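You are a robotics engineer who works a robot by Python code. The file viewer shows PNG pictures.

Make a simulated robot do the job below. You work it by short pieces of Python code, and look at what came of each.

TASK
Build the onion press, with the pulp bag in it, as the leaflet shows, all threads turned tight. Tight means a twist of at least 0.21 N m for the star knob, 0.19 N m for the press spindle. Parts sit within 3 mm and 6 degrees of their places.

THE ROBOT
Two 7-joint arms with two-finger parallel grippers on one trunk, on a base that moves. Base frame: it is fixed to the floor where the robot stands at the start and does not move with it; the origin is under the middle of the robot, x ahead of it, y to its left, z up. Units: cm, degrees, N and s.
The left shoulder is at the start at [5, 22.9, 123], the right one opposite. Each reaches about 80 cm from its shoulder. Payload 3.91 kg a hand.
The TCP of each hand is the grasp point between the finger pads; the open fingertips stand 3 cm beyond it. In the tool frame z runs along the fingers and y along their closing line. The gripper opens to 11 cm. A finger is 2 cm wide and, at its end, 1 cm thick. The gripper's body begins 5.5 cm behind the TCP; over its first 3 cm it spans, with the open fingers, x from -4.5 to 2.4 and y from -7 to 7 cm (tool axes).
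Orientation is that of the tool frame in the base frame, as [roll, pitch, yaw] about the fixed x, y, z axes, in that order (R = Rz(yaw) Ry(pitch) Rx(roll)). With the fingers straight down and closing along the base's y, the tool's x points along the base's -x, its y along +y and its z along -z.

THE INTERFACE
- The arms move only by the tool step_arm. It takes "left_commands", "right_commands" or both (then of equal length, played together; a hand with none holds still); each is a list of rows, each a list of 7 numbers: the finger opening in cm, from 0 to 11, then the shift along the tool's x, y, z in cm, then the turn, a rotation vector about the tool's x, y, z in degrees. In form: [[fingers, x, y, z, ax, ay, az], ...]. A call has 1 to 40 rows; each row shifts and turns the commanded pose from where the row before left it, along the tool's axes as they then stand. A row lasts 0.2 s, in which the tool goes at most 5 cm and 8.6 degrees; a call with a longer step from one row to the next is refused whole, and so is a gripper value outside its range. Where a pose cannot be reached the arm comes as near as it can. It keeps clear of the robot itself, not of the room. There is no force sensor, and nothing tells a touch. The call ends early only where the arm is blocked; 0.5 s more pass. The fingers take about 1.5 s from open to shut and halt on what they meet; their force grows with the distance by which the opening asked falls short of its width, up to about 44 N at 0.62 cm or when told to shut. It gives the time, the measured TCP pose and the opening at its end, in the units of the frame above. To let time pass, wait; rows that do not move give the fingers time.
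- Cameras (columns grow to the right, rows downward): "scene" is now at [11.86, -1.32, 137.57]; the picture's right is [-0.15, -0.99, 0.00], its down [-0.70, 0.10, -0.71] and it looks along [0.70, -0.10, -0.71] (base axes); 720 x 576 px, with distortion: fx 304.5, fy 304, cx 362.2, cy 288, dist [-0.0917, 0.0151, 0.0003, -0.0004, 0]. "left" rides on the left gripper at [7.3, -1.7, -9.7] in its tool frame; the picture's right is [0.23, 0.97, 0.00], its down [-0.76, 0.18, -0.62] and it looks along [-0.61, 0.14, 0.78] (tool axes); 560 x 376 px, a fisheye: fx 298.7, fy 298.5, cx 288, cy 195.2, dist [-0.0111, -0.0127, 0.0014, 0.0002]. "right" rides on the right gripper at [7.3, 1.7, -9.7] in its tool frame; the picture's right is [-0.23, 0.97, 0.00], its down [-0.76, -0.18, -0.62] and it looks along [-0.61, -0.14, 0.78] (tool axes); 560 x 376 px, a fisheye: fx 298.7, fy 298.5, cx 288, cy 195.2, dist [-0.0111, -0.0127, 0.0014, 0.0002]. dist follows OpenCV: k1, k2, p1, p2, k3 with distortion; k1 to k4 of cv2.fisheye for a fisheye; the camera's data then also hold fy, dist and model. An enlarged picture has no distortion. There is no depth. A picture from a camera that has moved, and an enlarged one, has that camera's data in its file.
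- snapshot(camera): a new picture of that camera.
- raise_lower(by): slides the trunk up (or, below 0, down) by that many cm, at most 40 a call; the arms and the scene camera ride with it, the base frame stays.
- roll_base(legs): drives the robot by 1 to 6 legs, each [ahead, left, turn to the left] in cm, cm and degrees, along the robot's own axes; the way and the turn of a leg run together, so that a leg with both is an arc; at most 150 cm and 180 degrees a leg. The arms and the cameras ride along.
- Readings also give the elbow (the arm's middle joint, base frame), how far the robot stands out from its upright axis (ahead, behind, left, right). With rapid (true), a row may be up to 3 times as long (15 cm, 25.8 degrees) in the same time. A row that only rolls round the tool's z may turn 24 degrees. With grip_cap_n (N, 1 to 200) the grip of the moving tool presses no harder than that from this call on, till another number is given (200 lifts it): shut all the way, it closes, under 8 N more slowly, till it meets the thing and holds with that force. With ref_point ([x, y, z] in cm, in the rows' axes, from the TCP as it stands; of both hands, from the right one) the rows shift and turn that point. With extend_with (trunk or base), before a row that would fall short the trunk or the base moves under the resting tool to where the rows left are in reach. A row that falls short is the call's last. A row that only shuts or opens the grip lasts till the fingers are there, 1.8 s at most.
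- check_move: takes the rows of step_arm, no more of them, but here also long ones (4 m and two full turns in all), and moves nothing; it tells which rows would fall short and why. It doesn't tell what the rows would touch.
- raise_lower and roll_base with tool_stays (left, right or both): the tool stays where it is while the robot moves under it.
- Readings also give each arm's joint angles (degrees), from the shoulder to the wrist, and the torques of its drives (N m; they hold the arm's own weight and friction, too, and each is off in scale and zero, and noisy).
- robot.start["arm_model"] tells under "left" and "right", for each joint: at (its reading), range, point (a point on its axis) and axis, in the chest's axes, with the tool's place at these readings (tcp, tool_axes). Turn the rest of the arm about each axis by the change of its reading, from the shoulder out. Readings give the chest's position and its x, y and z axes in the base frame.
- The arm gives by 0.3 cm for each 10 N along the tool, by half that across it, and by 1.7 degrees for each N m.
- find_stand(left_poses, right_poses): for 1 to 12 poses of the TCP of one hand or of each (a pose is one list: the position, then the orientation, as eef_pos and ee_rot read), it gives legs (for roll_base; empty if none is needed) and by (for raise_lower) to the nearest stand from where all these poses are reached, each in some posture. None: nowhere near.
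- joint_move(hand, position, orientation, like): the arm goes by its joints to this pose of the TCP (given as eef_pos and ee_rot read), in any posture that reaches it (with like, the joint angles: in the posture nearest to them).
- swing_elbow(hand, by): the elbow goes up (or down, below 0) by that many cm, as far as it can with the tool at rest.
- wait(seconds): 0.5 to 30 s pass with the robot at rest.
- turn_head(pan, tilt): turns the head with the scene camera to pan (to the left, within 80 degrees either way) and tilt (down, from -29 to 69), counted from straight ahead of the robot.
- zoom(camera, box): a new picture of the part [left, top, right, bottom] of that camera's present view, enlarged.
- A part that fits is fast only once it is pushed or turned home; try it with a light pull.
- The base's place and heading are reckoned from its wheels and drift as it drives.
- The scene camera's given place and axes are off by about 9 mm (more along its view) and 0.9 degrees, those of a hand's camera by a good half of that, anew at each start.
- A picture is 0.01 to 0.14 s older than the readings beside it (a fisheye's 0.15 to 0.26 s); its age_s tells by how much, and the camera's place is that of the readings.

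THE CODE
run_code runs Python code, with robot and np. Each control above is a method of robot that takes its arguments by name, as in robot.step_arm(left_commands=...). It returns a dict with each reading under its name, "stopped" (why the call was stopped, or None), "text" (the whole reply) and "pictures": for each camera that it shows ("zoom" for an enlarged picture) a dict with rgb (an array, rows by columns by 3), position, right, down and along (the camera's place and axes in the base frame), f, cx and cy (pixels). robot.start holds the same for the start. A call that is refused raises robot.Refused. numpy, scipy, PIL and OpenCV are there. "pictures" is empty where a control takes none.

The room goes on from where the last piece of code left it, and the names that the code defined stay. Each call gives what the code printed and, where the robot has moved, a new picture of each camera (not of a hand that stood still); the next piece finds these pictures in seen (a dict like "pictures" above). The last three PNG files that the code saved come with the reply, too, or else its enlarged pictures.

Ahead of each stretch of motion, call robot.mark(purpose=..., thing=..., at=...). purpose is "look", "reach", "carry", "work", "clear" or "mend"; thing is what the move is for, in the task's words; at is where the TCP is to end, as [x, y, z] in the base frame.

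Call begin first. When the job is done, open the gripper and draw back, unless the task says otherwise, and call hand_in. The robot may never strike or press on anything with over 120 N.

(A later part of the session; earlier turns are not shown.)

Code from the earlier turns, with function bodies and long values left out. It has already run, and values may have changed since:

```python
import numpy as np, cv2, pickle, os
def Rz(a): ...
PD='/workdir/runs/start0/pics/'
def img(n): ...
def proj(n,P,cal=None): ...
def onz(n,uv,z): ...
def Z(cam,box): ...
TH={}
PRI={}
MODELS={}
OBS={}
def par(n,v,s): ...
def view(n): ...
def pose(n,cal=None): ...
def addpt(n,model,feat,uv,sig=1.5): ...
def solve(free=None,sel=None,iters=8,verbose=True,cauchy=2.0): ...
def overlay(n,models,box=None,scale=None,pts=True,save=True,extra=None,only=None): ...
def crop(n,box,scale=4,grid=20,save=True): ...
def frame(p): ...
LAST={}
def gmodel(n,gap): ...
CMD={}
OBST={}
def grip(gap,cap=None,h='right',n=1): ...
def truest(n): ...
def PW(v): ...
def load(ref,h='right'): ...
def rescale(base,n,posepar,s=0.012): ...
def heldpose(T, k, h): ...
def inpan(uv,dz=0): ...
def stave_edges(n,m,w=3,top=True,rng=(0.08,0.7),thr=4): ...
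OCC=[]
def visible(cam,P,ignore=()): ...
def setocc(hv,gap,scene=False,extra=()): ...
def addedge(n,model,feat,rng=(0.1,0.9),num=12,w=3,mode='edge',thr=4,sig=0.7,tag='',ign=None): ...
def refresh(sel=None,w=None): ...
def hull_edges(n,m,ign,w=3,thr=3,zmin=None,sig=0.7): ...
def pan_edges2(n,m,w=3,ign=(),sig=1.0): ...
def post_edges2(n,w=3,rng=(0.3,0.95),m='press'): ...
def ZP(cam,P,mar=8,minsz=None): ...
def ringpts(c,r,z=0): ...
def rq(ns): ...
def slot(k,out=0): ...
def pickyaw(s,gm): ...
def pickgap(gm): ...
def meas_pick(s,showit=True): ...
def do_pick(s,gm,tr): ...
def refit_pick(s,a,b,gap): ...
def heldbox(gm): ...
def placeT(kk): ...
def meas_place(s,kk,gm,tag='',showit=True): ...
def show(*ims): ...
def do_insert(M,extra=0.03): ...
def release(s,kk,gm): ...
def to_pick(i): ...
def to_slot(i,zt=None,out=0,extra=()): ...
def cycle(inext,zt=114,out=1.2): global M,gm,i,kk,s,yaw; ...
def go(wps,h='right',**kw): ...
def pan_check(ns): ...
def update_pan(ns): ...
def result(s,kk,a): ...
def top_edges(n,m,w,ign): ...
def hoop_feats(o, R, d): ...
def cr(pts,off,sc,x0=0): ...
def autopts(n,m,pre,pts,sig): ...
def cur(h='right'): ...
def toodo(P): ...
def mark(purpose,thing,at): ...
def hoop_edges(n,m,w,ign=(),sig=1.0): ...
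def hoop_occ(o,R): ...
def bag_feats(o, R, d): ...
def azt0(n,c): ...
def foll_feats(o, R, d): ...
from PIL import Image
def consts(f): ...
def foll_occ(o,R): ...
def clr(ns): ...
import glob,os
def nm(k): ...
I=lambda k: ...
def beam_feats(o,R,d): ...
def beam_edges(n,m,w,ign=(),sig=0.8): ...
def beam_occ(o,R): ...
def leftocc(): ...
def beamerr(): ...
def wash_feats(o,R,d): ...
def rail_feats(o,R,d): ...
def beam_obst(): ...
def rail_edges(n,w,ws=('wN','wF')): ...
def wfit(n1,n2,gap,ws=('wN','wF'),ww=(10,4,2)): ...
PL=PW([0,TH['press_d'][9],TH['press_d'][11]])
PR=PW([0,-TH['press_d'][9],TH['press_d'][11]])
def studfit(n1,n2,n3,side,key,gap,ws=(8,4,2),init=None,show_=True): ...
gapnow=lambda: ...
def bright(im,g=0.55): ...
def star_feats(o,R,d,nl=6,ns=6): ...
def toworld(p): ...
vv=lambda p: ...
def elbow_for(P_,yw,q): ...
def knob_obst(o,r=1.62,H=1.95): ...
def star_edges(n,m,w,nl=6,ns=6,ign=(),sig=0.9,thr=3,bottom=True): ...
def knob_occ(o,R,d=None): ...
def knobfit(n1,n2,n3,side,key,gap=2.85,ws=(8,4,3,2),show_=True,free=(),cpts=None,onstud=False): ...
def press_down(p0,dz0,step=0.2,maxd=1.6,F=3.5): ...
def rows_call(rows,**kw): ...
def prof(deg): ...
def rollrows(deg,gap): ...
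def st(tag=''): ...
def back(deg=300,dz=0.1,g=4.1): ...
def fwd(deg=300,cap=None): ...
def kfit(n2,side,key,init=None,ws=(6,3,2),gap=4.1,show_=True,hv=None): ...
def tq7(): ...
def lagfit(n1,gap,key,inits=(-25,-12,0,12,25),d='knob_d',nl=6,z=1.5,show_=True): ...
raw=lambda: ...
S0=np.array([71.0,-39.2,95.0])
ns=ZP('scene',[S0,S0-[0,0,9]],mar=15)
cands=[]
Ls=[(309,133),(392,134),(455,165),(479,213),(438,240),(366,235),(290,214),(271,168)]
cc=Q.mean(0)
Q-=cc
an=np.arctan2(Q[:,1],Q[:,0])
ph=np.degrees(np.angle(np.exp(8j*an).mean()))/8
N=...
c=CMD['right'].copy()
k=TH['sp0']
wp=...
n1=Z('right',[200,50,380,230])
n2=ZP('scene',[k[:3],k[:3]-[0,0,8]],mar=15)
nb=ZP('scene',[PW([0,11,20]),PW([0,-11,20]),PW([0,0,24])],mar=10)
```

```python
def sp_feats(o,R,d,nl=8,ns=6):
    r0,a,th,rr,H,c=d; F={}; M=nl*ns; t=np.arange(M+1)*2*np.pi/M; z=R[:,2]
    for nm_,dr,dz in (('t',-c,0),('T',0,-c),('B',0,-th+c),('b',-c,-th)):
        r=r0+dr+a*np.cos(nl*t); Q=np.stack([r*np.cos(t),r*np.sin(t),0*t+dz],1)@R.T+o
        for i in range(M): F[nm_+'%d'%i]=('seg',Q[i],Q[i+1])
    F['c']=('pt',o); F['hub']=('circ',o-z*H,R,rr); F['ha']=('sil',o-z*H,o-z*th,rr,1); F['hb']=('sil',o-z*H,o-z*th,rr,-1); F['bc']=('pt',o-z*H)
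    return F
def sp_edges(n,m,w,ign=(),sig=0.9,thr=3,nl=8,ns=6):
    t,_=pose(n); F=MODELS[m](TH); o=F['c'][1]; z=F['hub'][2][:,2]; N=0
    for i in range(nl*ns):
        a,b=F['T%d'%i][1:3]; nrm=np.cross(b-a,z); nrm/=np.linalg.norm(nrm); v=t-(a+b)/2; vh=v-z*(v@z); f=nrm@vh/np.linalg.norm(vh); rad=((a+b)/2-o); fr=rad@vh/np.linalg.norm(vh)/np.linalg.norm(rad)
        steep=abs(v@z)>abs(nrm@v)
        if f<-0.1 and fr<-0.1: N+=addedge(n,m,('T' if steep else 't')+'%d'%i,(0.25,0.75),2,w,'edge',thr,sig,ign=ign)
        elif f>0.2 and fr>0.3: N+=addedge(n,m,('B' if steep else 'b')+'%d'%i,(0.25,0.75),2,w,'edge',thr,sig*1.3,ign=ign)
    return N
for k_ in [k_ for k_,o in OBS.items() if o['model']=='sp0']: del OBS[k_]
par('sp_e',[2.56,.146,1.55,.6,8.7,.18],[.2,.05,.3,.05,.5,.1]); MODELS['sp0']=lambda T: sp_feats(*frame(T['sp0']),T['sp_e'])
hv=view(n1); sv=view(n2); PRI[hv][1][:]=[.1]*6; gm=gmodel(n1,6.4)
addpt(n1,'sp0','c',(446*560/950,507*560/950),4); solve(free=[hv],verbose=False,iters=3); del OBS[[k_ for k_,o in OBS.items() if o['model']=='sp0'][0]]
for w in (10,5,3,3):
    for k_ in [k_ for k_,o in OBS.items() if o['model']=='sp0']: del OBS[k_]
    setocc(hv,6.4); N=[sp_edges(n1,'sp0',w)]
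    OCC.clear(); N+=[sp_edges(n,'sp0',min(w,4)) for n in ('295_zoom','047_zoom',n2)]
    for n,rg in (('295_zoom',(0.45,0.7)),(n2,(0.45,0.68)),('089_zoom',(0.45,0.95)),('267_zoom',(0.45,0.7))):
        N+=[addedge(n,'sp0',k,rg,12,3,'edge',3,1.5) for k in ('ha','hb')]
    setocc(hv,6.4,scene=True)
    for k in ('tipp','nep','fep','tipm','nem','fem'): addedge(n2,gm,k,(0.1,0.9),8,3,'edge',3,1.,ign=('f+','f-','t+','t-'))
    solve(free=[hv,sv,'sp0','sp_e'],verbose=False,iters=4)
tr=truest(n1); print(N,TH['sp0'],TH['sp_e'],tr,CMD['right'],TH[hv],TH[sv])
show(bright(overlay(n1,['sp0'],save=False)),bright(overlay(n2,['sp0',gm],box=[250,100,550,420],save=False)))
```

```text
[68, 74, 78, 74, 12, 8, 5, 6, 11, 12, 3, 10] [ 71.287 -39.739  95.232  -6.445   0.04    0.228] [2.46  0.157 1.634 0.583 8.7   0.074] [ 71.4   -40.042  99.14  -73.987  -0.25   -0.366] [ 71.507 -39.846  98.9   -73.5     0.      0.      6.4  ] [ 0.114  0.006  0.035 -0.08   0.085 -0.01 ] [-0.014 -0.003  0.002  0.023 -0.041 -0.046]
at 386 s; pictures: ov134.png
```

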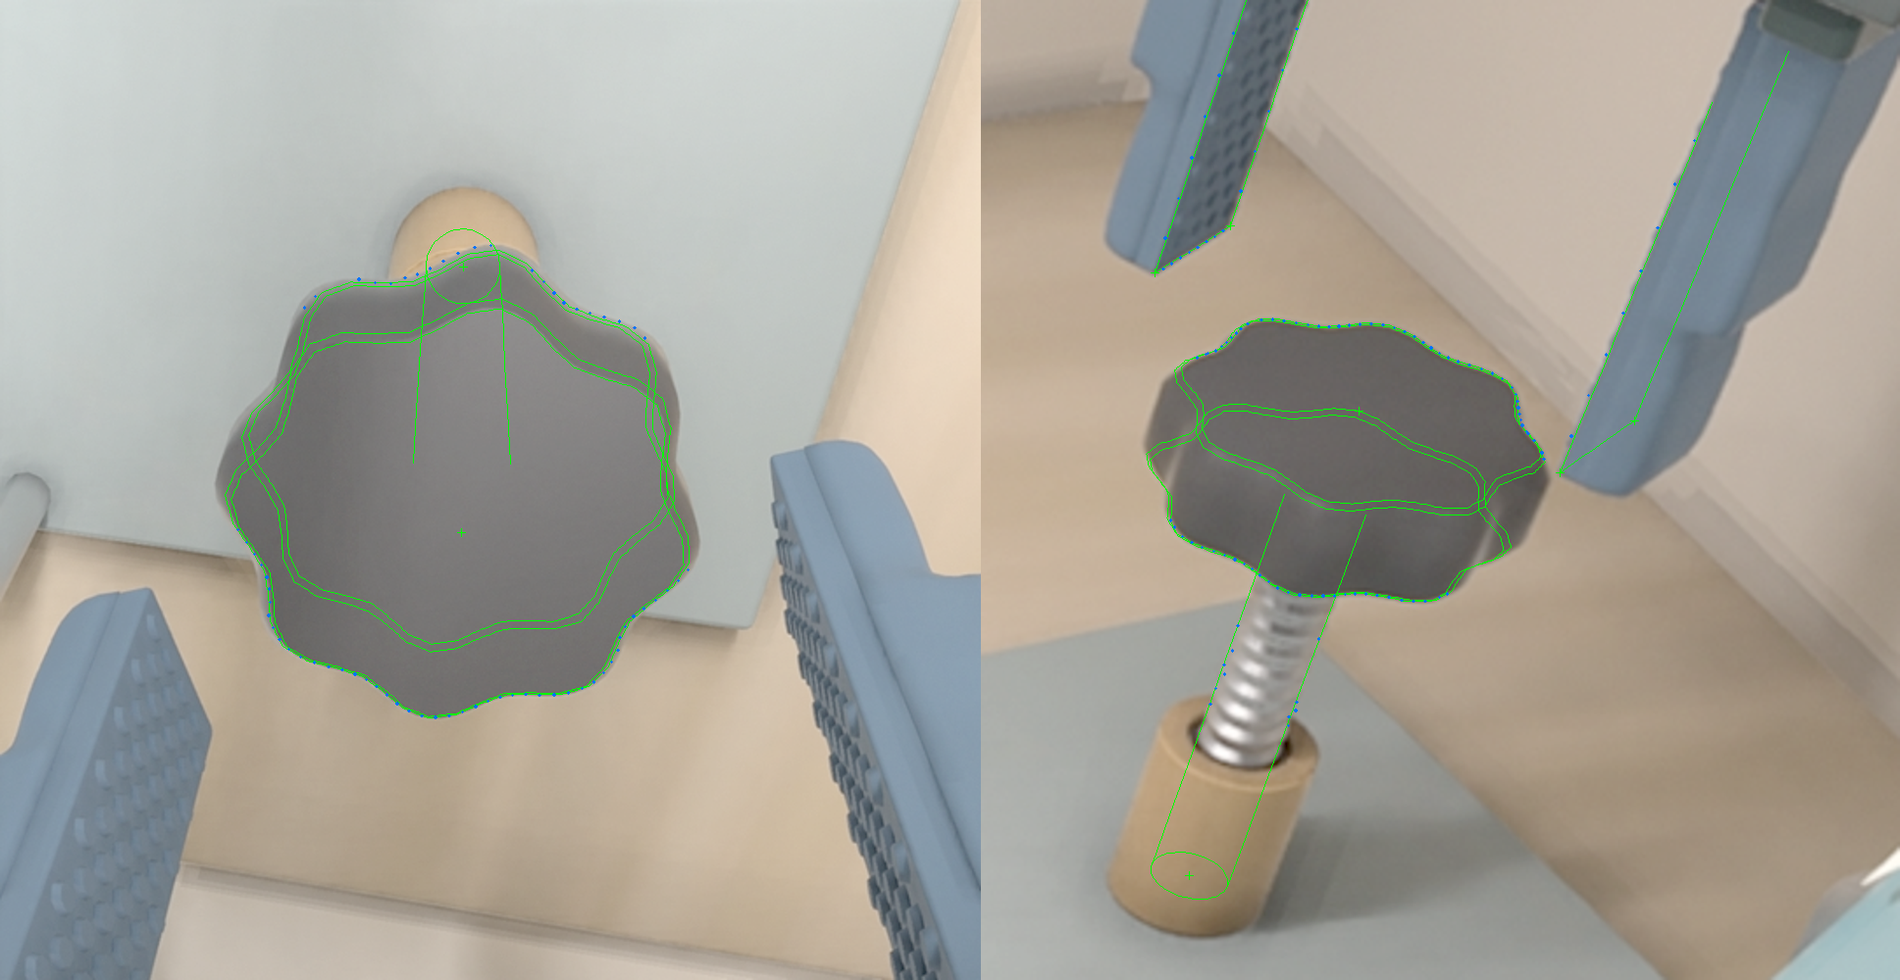

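```python
import cv2
def sp_edges(n,m,w,ign=(),sig=0.9,thr=3,nl=8,ns=6,rings='tTBb'):
    F=MODELS[m](TH); M=nl*ns; h,w_=img(n).shape[:2]; S=3; mask=np.zeros((h*S,w_*S),np.uint8)
    U={r:proj(n,np.array([F[r+'%d'%i][1] for i in range(M)])) for r in rings}
    P_=lambda a:np.round(a*S).astype(np.int32)
    for r in rings: cv2.fillPoly(mask,[P_(U[r])],1)
    for r1,r2 in zip(rings[:-1],rings[1:]):
        for i in range(M): j=(i+1)%M; cv2.fillConvexPoly(mask,P_(np.array([U[r1][i],U[r1][j],U[r2][j],U[r2][i]])),1)
    N=0
    for r in rings:
        u=U[r]; A=np.sum(u[:,0]*np.roll(u[:,1],-1)-u[:,1]*np.roll(u[:,0],-1))
        for i in range(M):
            a,b=u[i],u[(i+1)%M]; d=b-a; L=np.linalg.norm(d)
            if L<2: continue
            nr=np.array([d[1],-d[0]])/L*np.sign(A); ok=True
            for f in (0.25,0.75):
                q=P_(a+d*f+nr*0.8)
                if not(0<=q[0]<w_*S and 0<=q[1]<h*S) or mask[q[1],q[0]]: ok=False
            if ok: N+=addedge(n,m,r+'%d'%i,(0.25,0.75),2,w,'edge',thr,sig,ign=ign)
    return N
TH['sp_e'][:]=[2.55,.155,1.6,.6,8.7,.2]; PRI['sp_e'][0][5]=.2; PRI['sp_e'][1][5]=.03
for w in (8,5,3,3):
    for k_ in [k_ for k_,o in OBS.items() if o['model']=='sp0']: del OBS[k_]
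    setocc(hv,6.4); N=[sp_edges(n1,'sp0',w)]
    OCC.clear(); N+=[sp_edges(n,'sp0',min(w,4)) for n in ('295_zoom','047_zoom',n2)]
    for n,rg in (('295_zoom',(0.45,0.7)),(n2,(0.45,0.68)),('089_zoom',(0.45,0.95)),('267_zoom',(0.45,0.7))):
        N+=[addedge(n,'sp0',k,rg,12,3,'edge',3,1.5) for k in ('ha','hb')]
    setocc(hv,6.4,scene=True)
    for k in ('tipp','nep','fep','tipm','nem','fem'): addedge(n2,gm,k,(0.1,0.9),8,3,'edge',3,1.,ign=('f+','f-','t+','t-'))
    solve(free=[hv,sv,'sp0','sp_e'],verbose=False,iters=4)
tr=truest(n1); print(N,TH['sp0'],TH['sp_e'],tr,CMD['right'],TH[hv],TH[sv])
show(bright(overlay(n1,['sp0'],save=False)),bright(overlay(n2,['sp0',gm],box=[250,100,550,420],save=False)))
```

```text
[82, 102, 120, 108, 12, 8, 5, 6, 11, 12, 3, 10] [ 71.246 -39.701  95.29   -6.336   0.126   0.105] [2.522 0.155 1.684 0.583 8.7   0.179] [ 71.385 -40.014  99.162 -73.979  -0.259  -0.349] [ 71.507 -39.846  98.9   -73.5     0.      0.      6.4  ] [ 0.1    0.036  0.055 -0.09   0.101 -0.001] [-0.017  0.003  0.004  0.022 -0.039 -0.041]
at 386 s; pictures: ov135.png
```

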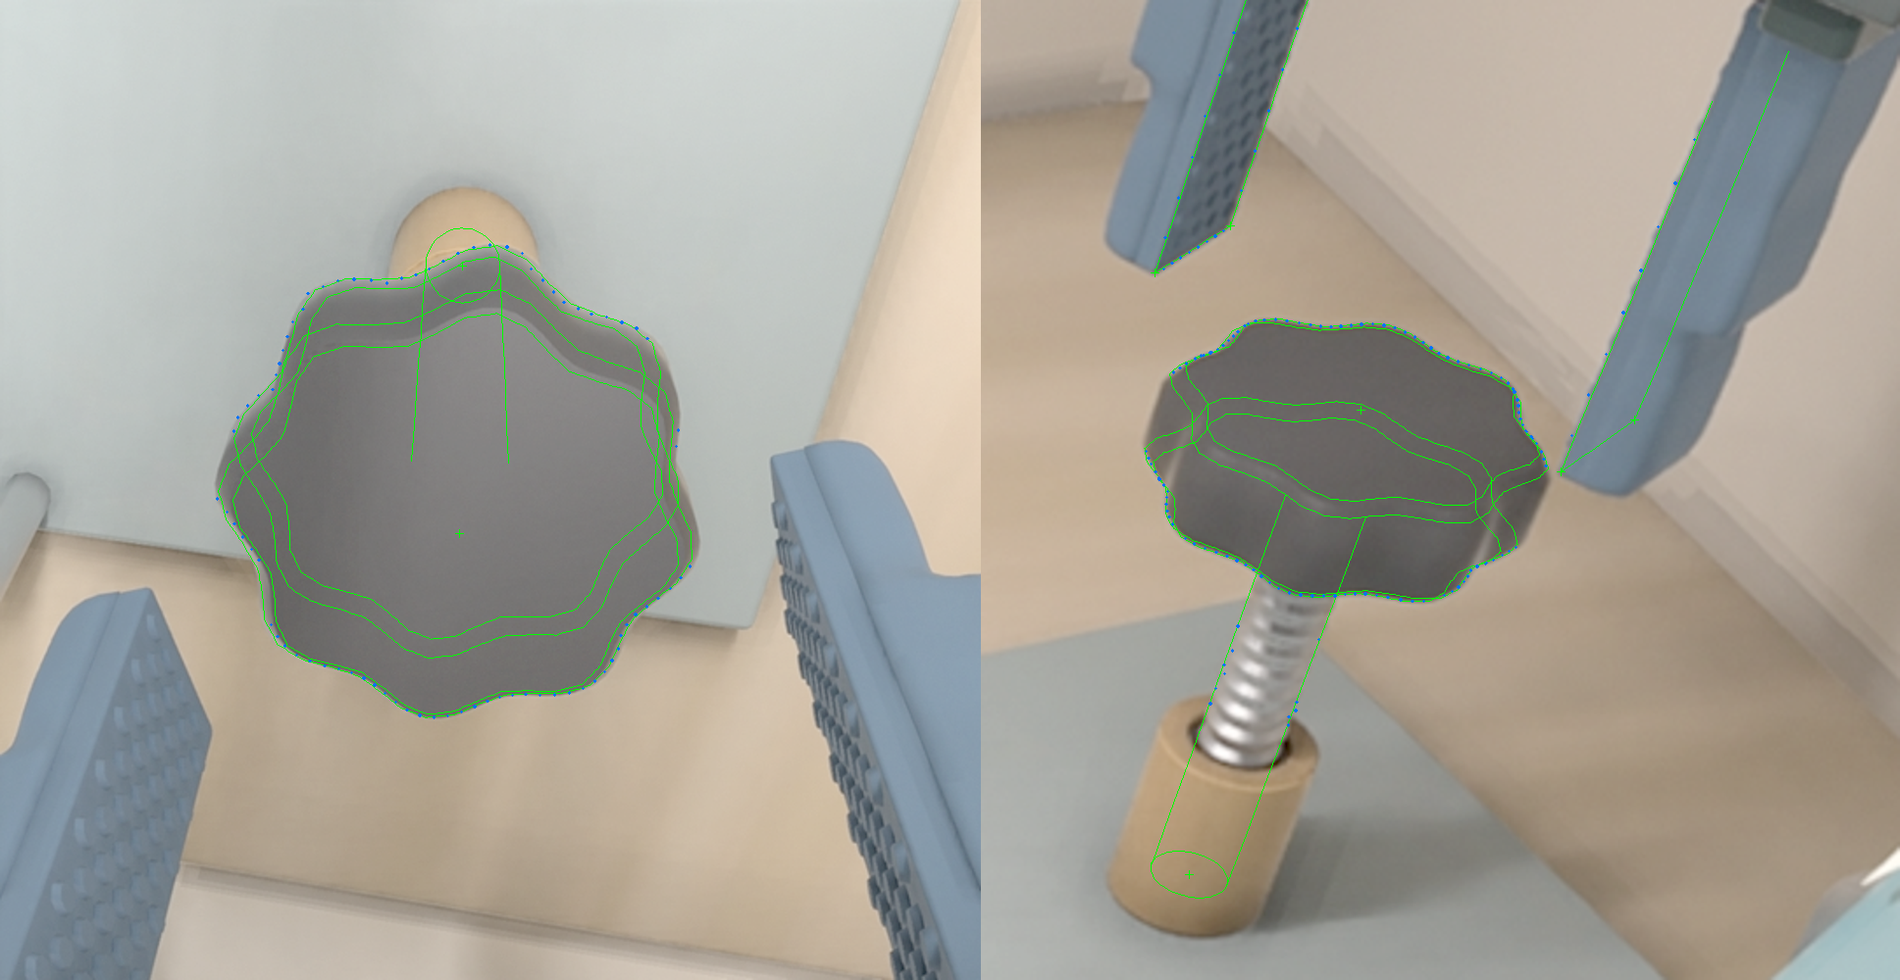

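```python
ref=dict(LAST); k=TH['sp0']; c=CMD['right'].copy()
OBST['spindle']=np.array([np.r_[k[0]+2.2*np.cos(a),k[1]+2.2*np.sin(a),k[2]-z,.5] for a in np.linspace(0,2*np.pi,24,endpoint=False) for z in (.5,1.1)])
tgt=np.array([k[0],k[1],k[2]+1.0])+(c[:3]-tr[:3])*0.85
go([dict(p=tgt+[0,0,2.2],b=.3,yaw=c[3]+(k[3]-67.5)-tr[3]),dict(p=tgt)],v=1.0,settle=2,tol=.6,minc=0.05)
print(load(ref))
n1=Z('right',[200,70,380,250]); n2=ZP('scene',[k[:3],k[:3]-[0,0,8]],mar=15)
def spview(n1,n2,gap,m='sp0',free=(),ws=(10,5,3)):
    hv=view(n1); sv=view(n2); PRI[hv][1][:]=[.1]*6; gm=gmodel(n1,gap)
    for w in ws:
        clr([n1,n2]); setocc(hv,gap); N=[sp_edges(n1,m,w)]
        setocc(hv,gap,scene=True); N+=[sp_edges(n2,m,min(w,4))]
        for k in ('tipp','nep','fep','tipm','nem','fem'): addedge(n2,gm,k,(0.1,0.9),8,3,'edge',3,1.,ign=('f+','f-','t+','t-'))
        solve(free=[hv,sv]+list(free),verbose=False,iters=4)
    print(N); return gm
gm=spview(n1,n2,6.4); tr=truest(n1); print(tr,CMD['right'])
show(bright(overlay(n1,['sp0'],save=False)),bright(overlay(n2,['sp0',gm],box=[250,100,550,420],save=False)))
```

```text
rows 4 clearance [(('spindle', 'tip-'), (0.36, 1.75)), (('spindle', 'fing-'), (0.48, 4.0)), (('spindle', 'tip+'), (0.64, 1.75))]
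t 387.5 pos [ 71.327 -39.576  96.31 ] yaw -73.45 zaxis [-0.004  0.001 -1.   ] gap 6.4 q [75.8, 80.1, -92.6, 43.1, -79.3, 77.0, -126.6] tq [6.87, 3.84, 4.69, -0.38, 0.01, -0.08, -0.01] chest z 123.48 
[ 1.621  0.4   -1.692 -0.171  0.211  0.005]
559_zoom right [200  70 380 250]
560_zoom scene [440. 195. 540. 295.]
[86, 100]
[ 71.32  -39.659  96.256 -73.442   0.026   0.044] [ 71.35  -39.559  96.068 -73.357   0.      0.      6.4  ]
at 388 s; pictures: scene, right, ov136.png
```

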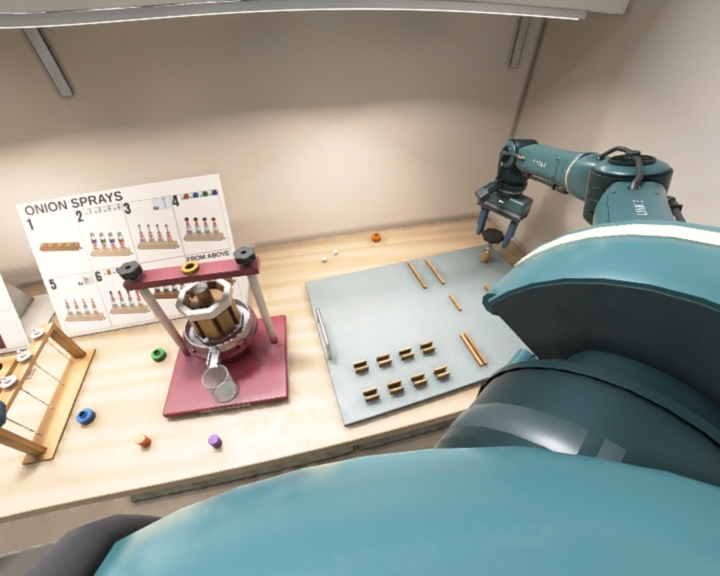

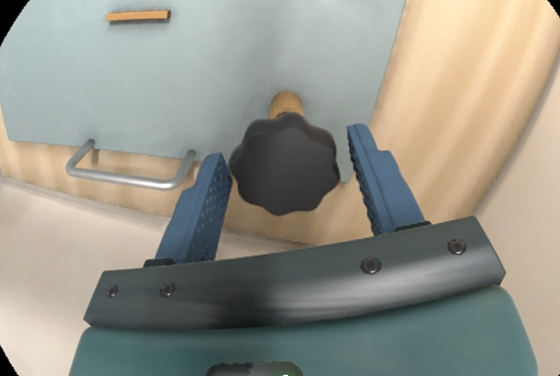

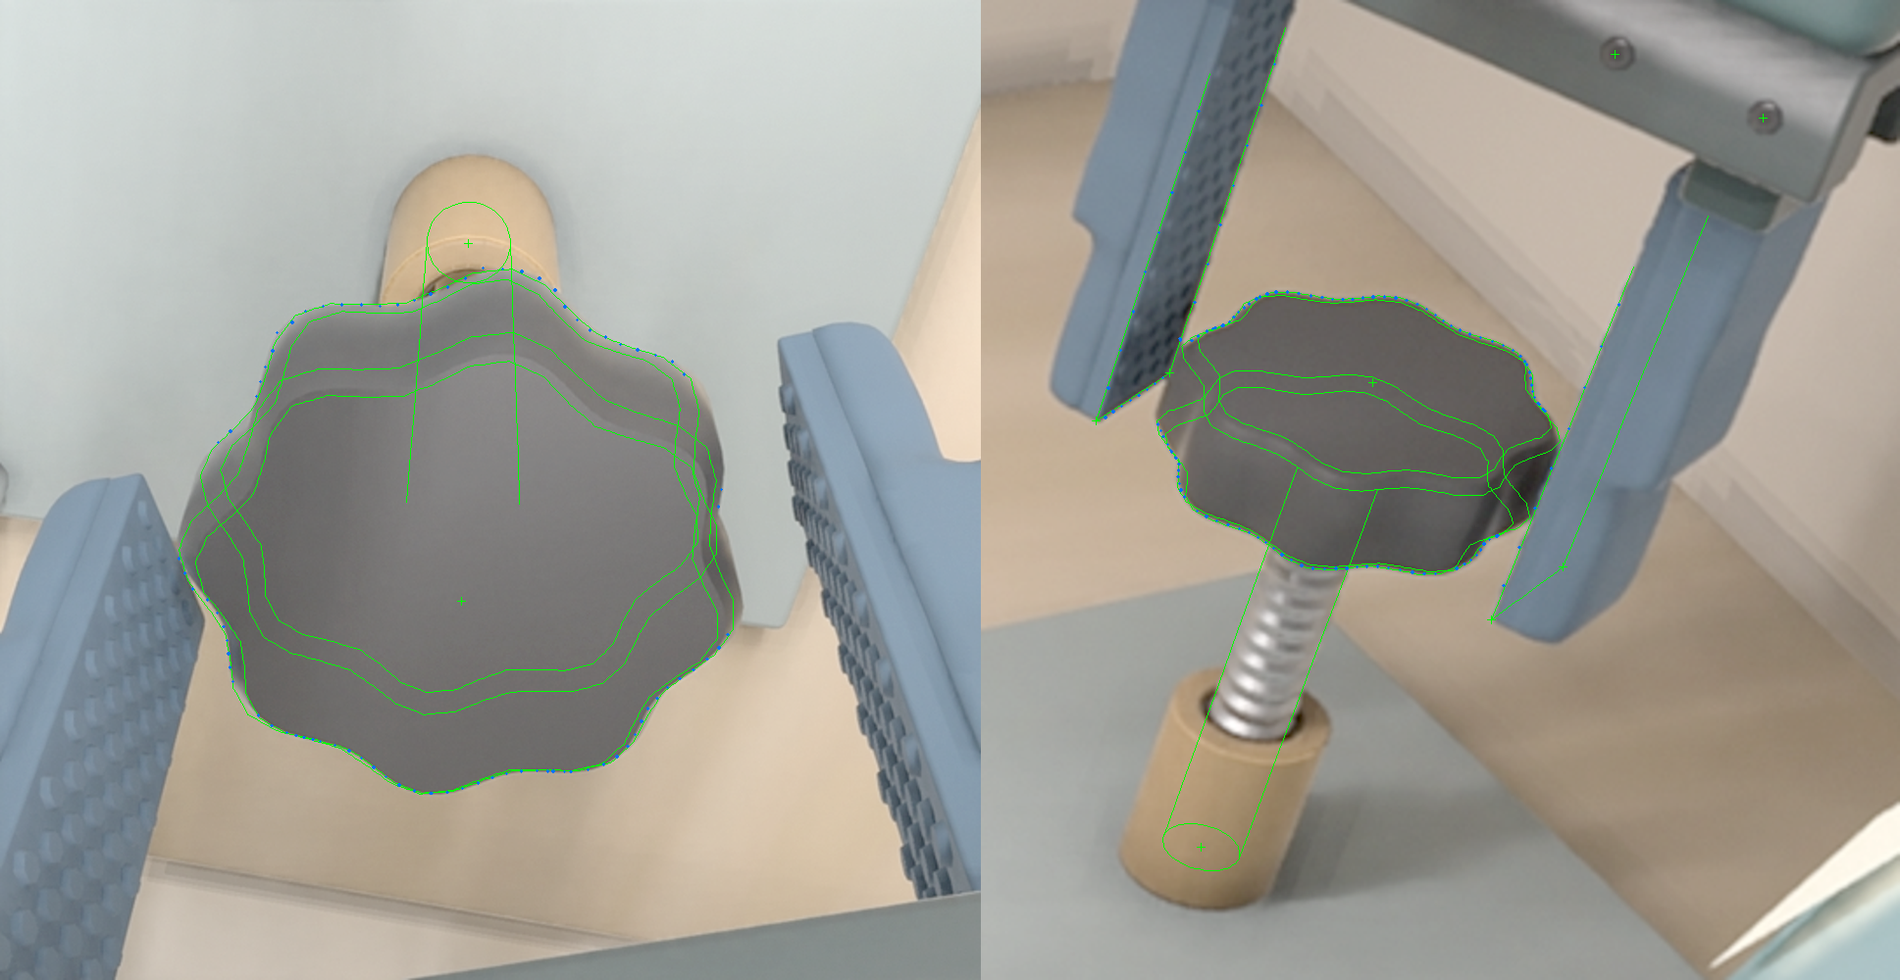

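```python
grip(0,cap=24); print(load(ref)); assert 4.7<gapnow()<5.3
OBST.pop('spindle'); c=CMD['right'].copy(); B=TH['beam1']; NUT=np.array([B[0],B[1],B[2]+TH['beam_d'][6]]); print(NUT)
mark('carry','press spindle',[NUT[0],NUT[1],117])
go([dict(p=c[:3]+[-0.05,-0.03,1.5])],v=0.9,check=False,settle=0,tol=0.6); w=load(ref); print(w); assert w[2]>-10
HS=([-0.65,-0.65,1.0],[0.65,0.65,10.1])
wp=[dict(p=[c[0]-.05,c[1]-.03,102.2],b=1.5),dict(p=[62,-14,113],b=8,yaw=-25),dict(p=[62,16,120.6],yaw=35,b=5),dict(p=[NUT[0]+.07,NUT[1]-.03,120.6],yaw=52,b=0.9),dict(p=[NUT[0]+.07,NUT[1]-.03,119.35])]
go(wp,held=HS,hgap=5,minc=0.3,v=3.8,tol=0.5)
n1=Z('right',[200,30,380,230]); n2=ZP('scene',[NUT-[0,0,4],NUT+[0,0,11]],mar=10); n3=Z('right',[150,0,430,280]); n4=ZP('scene',[NUT],mar=10); l1=ZP('left',[NUT,NUT+[0,0,8]],mar=10)
print(LAST["right joints allow a turn about the tool's z of"])
par('h_sp',[0,0,0.97,22.5,0,0],[.2,.05,.3,5,1,1.5]); TH['sp_e'][4]=9.0; PRI['sp_e'][0][4]=9.0
hv=view(n1); MODELS['hsp']=lambda T,k=hv: sp_feats(*heldpose(T,k,'h_sp'),T['sp_e'])
show(*[bright(overlay(n,['hsp','beam1'],save=False),.7) for n in (n1,n2)]); show(*[bright(overlay(n,['hsp','beam1'],save=False),.7) for n in (n4,l1)])
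```

```text
t 388.7 pos [ 71.327 -39.576  96.32 ] yaw -73.45 zaxis [-0.004  0.001 -1.   ] gap 4.92 q [75.8, 80.1, -92.6, 43.1, -79.4, 77.0, -126.6] tq [6.73, 3.52, 4.68, -0.69, 0.02, -0.1, -0.06] chest z 123.48 
[-1.288  4.739 -0.34  -1.01  -0.297 -0.046]
[ 70.023  26.817 108.715]
t 389.5 pos [ 71.267 -39.686  97.89 ] yaw -73.45 zaxis [-0.004  0.001 -1.   ] gap 4.92 q [78.1, 81.1, -91.6, 44.4, -81.6, 79.5, -125.9] tq [6.95, 2.95, 5.16, -0.76, 0.0, -0.05, -0.08] chest z 123.48 
[-4.052  7.342 -1.006 -1.554 -0.817 -0.071]
rows 26 clearance [(('beamP', 'held'), (0.5, 26.0)), (('kR', 'held'), (1.2, 21.25)), (('postR', 'held'), (2.56, 21.25))]
t 395.2 pos [ 70.2    26.777 119.34 ] yaw 51.45 zaxis [ 0.005 -0.002 -1.   ] gap 4.92 q [105.6, 19.0, -87.8, 69.5, -78.8, 101.9, -161.6] tq [15.35, -0.3, 6.47, -0.75, 0.0, -0.17, -0.09] chest z 123.6 
566_zoom right [200  30 380 230]
567_zoom scene [129. 193. 229. 295.]
568_zoom right [150   0 430 280]
569_zoom scene [140. 216. 240. 316.]
570_zoom left [ 19. 202. 109. 292.]
[350.0, -10.0]
at 395 s; pictures: scene, right, ov137.png, ov138.png
```

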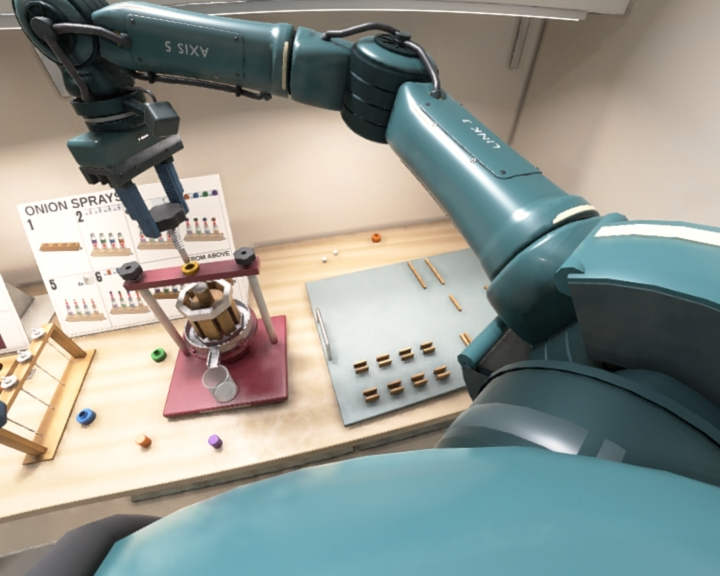

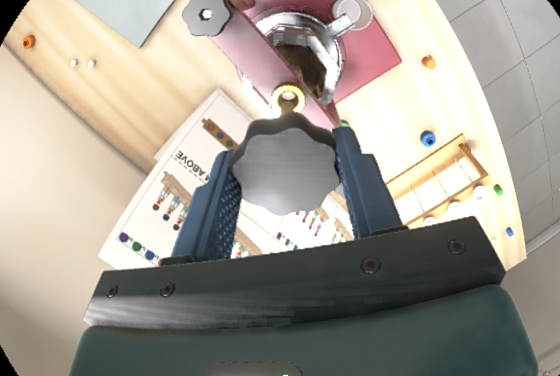

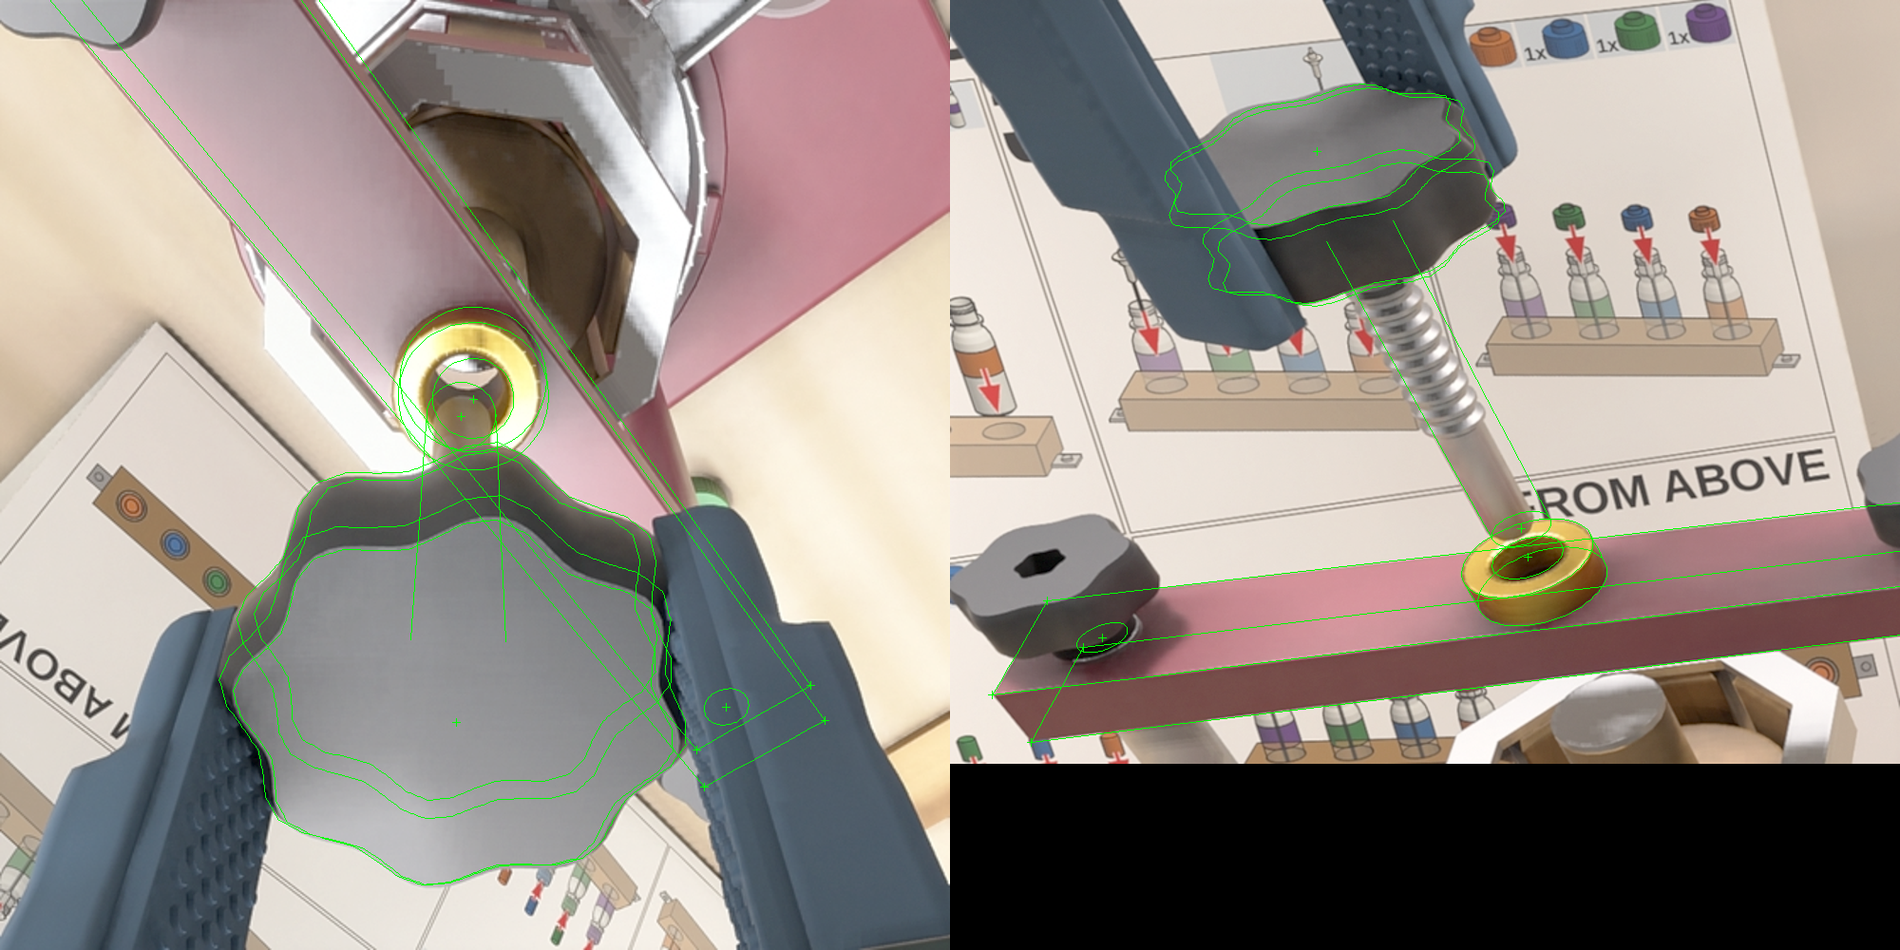

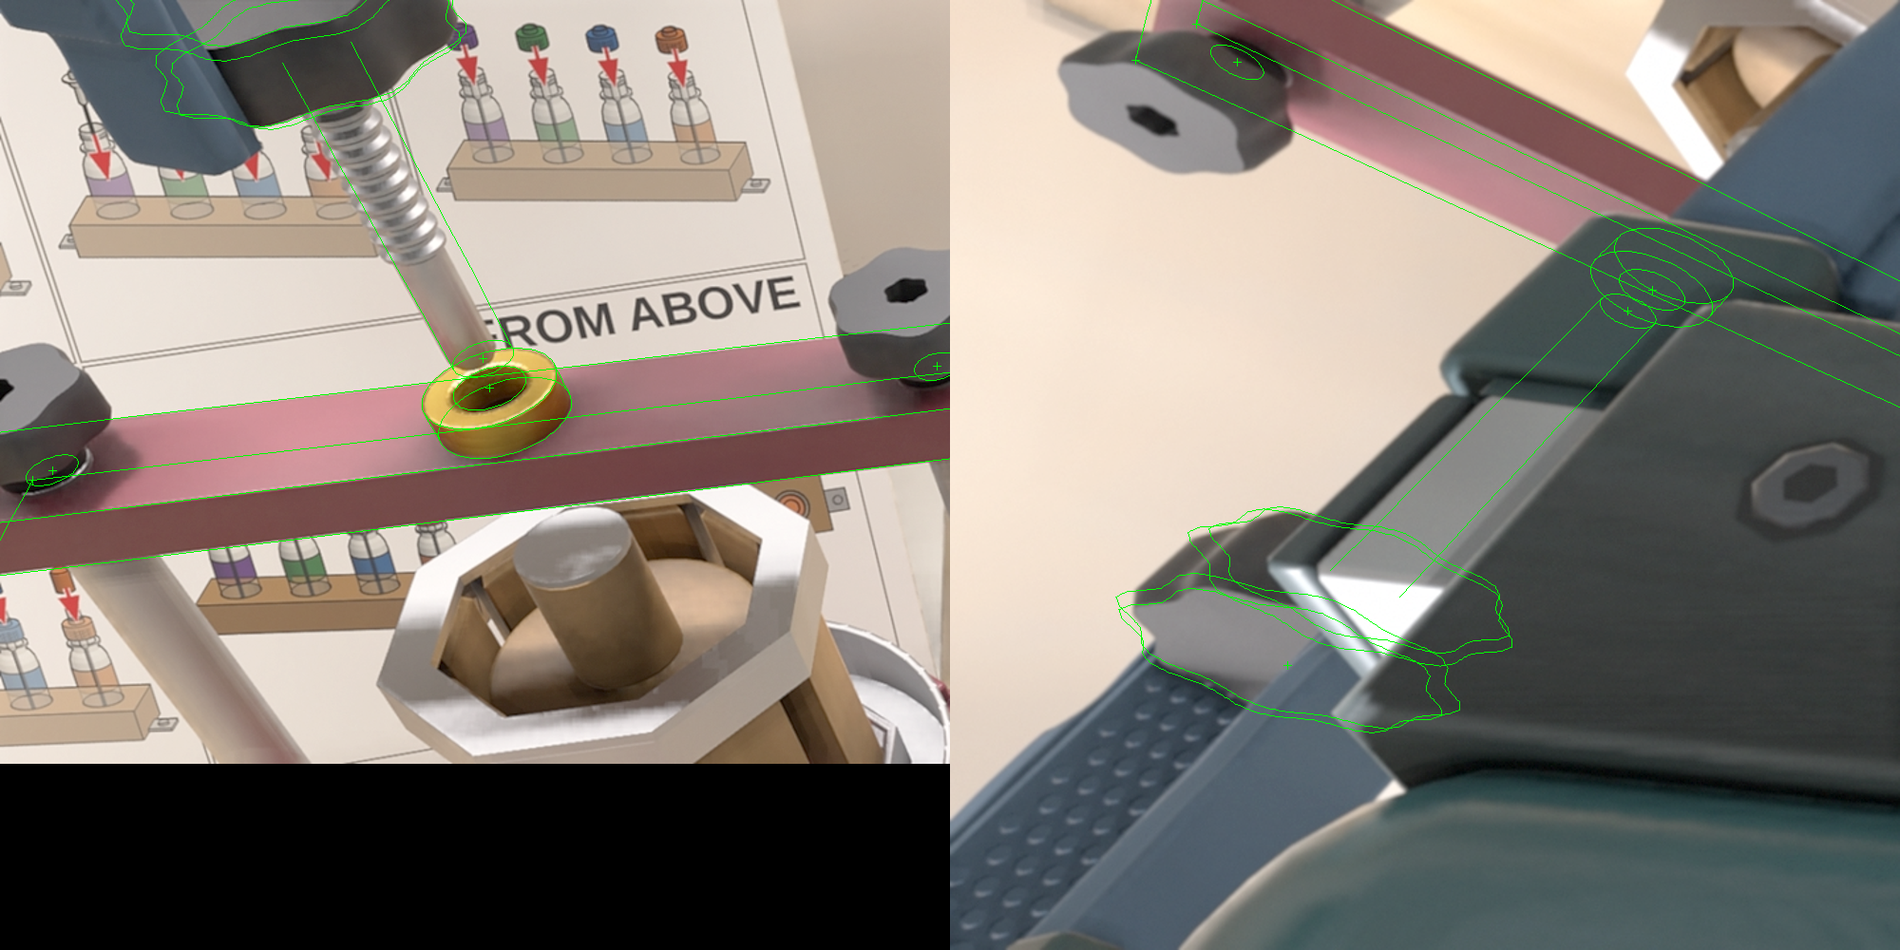

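```python
par('tip_d',[0.47,3.1],[.1,.3])
def sp_full(o,R,T):
    F=sp_feats(o,R,T['sp_e']); z=R[:,2]; H=T['sp_e'][4]; r,L=T['tip_d']; b=o-z*H
    F['pa']=('sil',b,b+z*L,r,1); F['pb']=('sil',b,b+z*L,r,-1); F['tip']=('circ',b,R,r); F['hub']=('circ',b+z*L,R,T['sp_e'][3]); return F
def sp_occ(o,R):
    d=TH['sp_e']; return [('spk',o,R@Rz(a),(-2.62,-.9,-d[2]),(2.62,.9,0)) for a in (0,45,90,135)]+[('rod',o,R@Rz(a),(-.55,-.25,-d[4]),(.55,.25,-d[2])) for a in (0,45,90,135)]
def spheld(n1,n2,n3,key='h_sp',gap=4.92,ws=(8,4,3,2),free=(),extra=(),show_=True):
    hv=view(n1); sv=view(n2); PRI[hv][1][:]=[.1]*6; gm=gmodel(n1,gap); m='m_'+key+hv; MODELS[m]=lambda T,k=hv: sp_full(*heldpose(T,k,key),T)
    for w in ws:
        clr([n1,n2,n3]+list(extra)); o,R=heldpose(TH,hv,key); N=[]
        ex=beam_occ(*frame(TH['beam1']))+hoop_occ(*frame(TH['hoop1']))+foll_occ(*frame(TH['foll1']))+sp_occ(o,R)+knob_occ(np.r_[PL[:2],110.01],np.eye(3))+knob_occ(np.r_[PR[:2],110.01],np.eye(3))
        for n in (n1,n3,n2)+tuple(extra):
            sc=n not in (n1,n3); setocc(hv,gap,scene=sc,extra=ex); w_=min(w,5); sg=0.9
            a=beam_edges(n,'beam1',w_,ign=('beam',),sig=sg)+post_edges2(n,w_)+hoop_edges(n,'hoop1',min(w_,3),('hoop',))
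            b=0
            if n!=n3:
                b=sp_edges(n,m,w,ign=('spk','rod'))
                b+=sum(addedge(n,m,k,(0.12,0.9),10,w,'edge',3,1.0,ign=('rod',)) for k in ('pa','pb'))
            if n==n2:
                for k in ('tipp','nep','fep','tipm','nem','fem'): b+=addedge(n,gm,k,(0.1,0.9),8,3,'edge',3,1.5,ign=('f+','f-','t+','t-'))
            N.append((a,b))
        solve(free=[hv,sv,key]+list(free),verbose=False,iters=4)
    o,R=heldpose(TH,hv,key); e=o-R[:,2]*TH['sp_e'][4]-NUT
    print(N,'h',TH[key],'top',o,'tip-nut',e,'axis',R[:,2],TH['tip_d']); tr=truest(n1); print('true',tr,'cmd',CMD['right'])
    if show_: show(bright(overlay(n1,[m,'beam1'],save=False),.7),bright(overlay(n2,[m,'beam1',gm],box=[130,30,600,520],save=False),.7))
    return e,tr,m
PRI[hv][1][:]=[.1]*6; addpt(n1,'beam1','nc',(467*560/950,392*560/950),1.); solve(free=[hv],verbose=False,iters=3)
e,tr,m=spheld(n1,n2,n3,free=('tip_d',),extra=(n4,))
show(bright(overlay(n4,[m,'beam1'],box=[270,150,470,360],save=False),.7),bright(overlay(n1,[m,'beam1'],box=[210,160,340,290],save=False),.7))
```

```text
[(93, 74), (116, 0), (94, 87), (158, 42)] h [-0.02   0.015  0.931 22.314  0.221  0.327] top [ 70.045  26.844 118.469] tip-nut [ 0.004 -0.008  0.754] axis [0.002 0.004 1.   ] [0.473 3.1  ]
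true [ 70.04   26.821 119.4    51.671  -0.1    -0.255] cmd [ 70.093  26.787 119.35   52.      0.      0.      0.   ]
at 395 s; pictures: ov139.png, ov140.png
```

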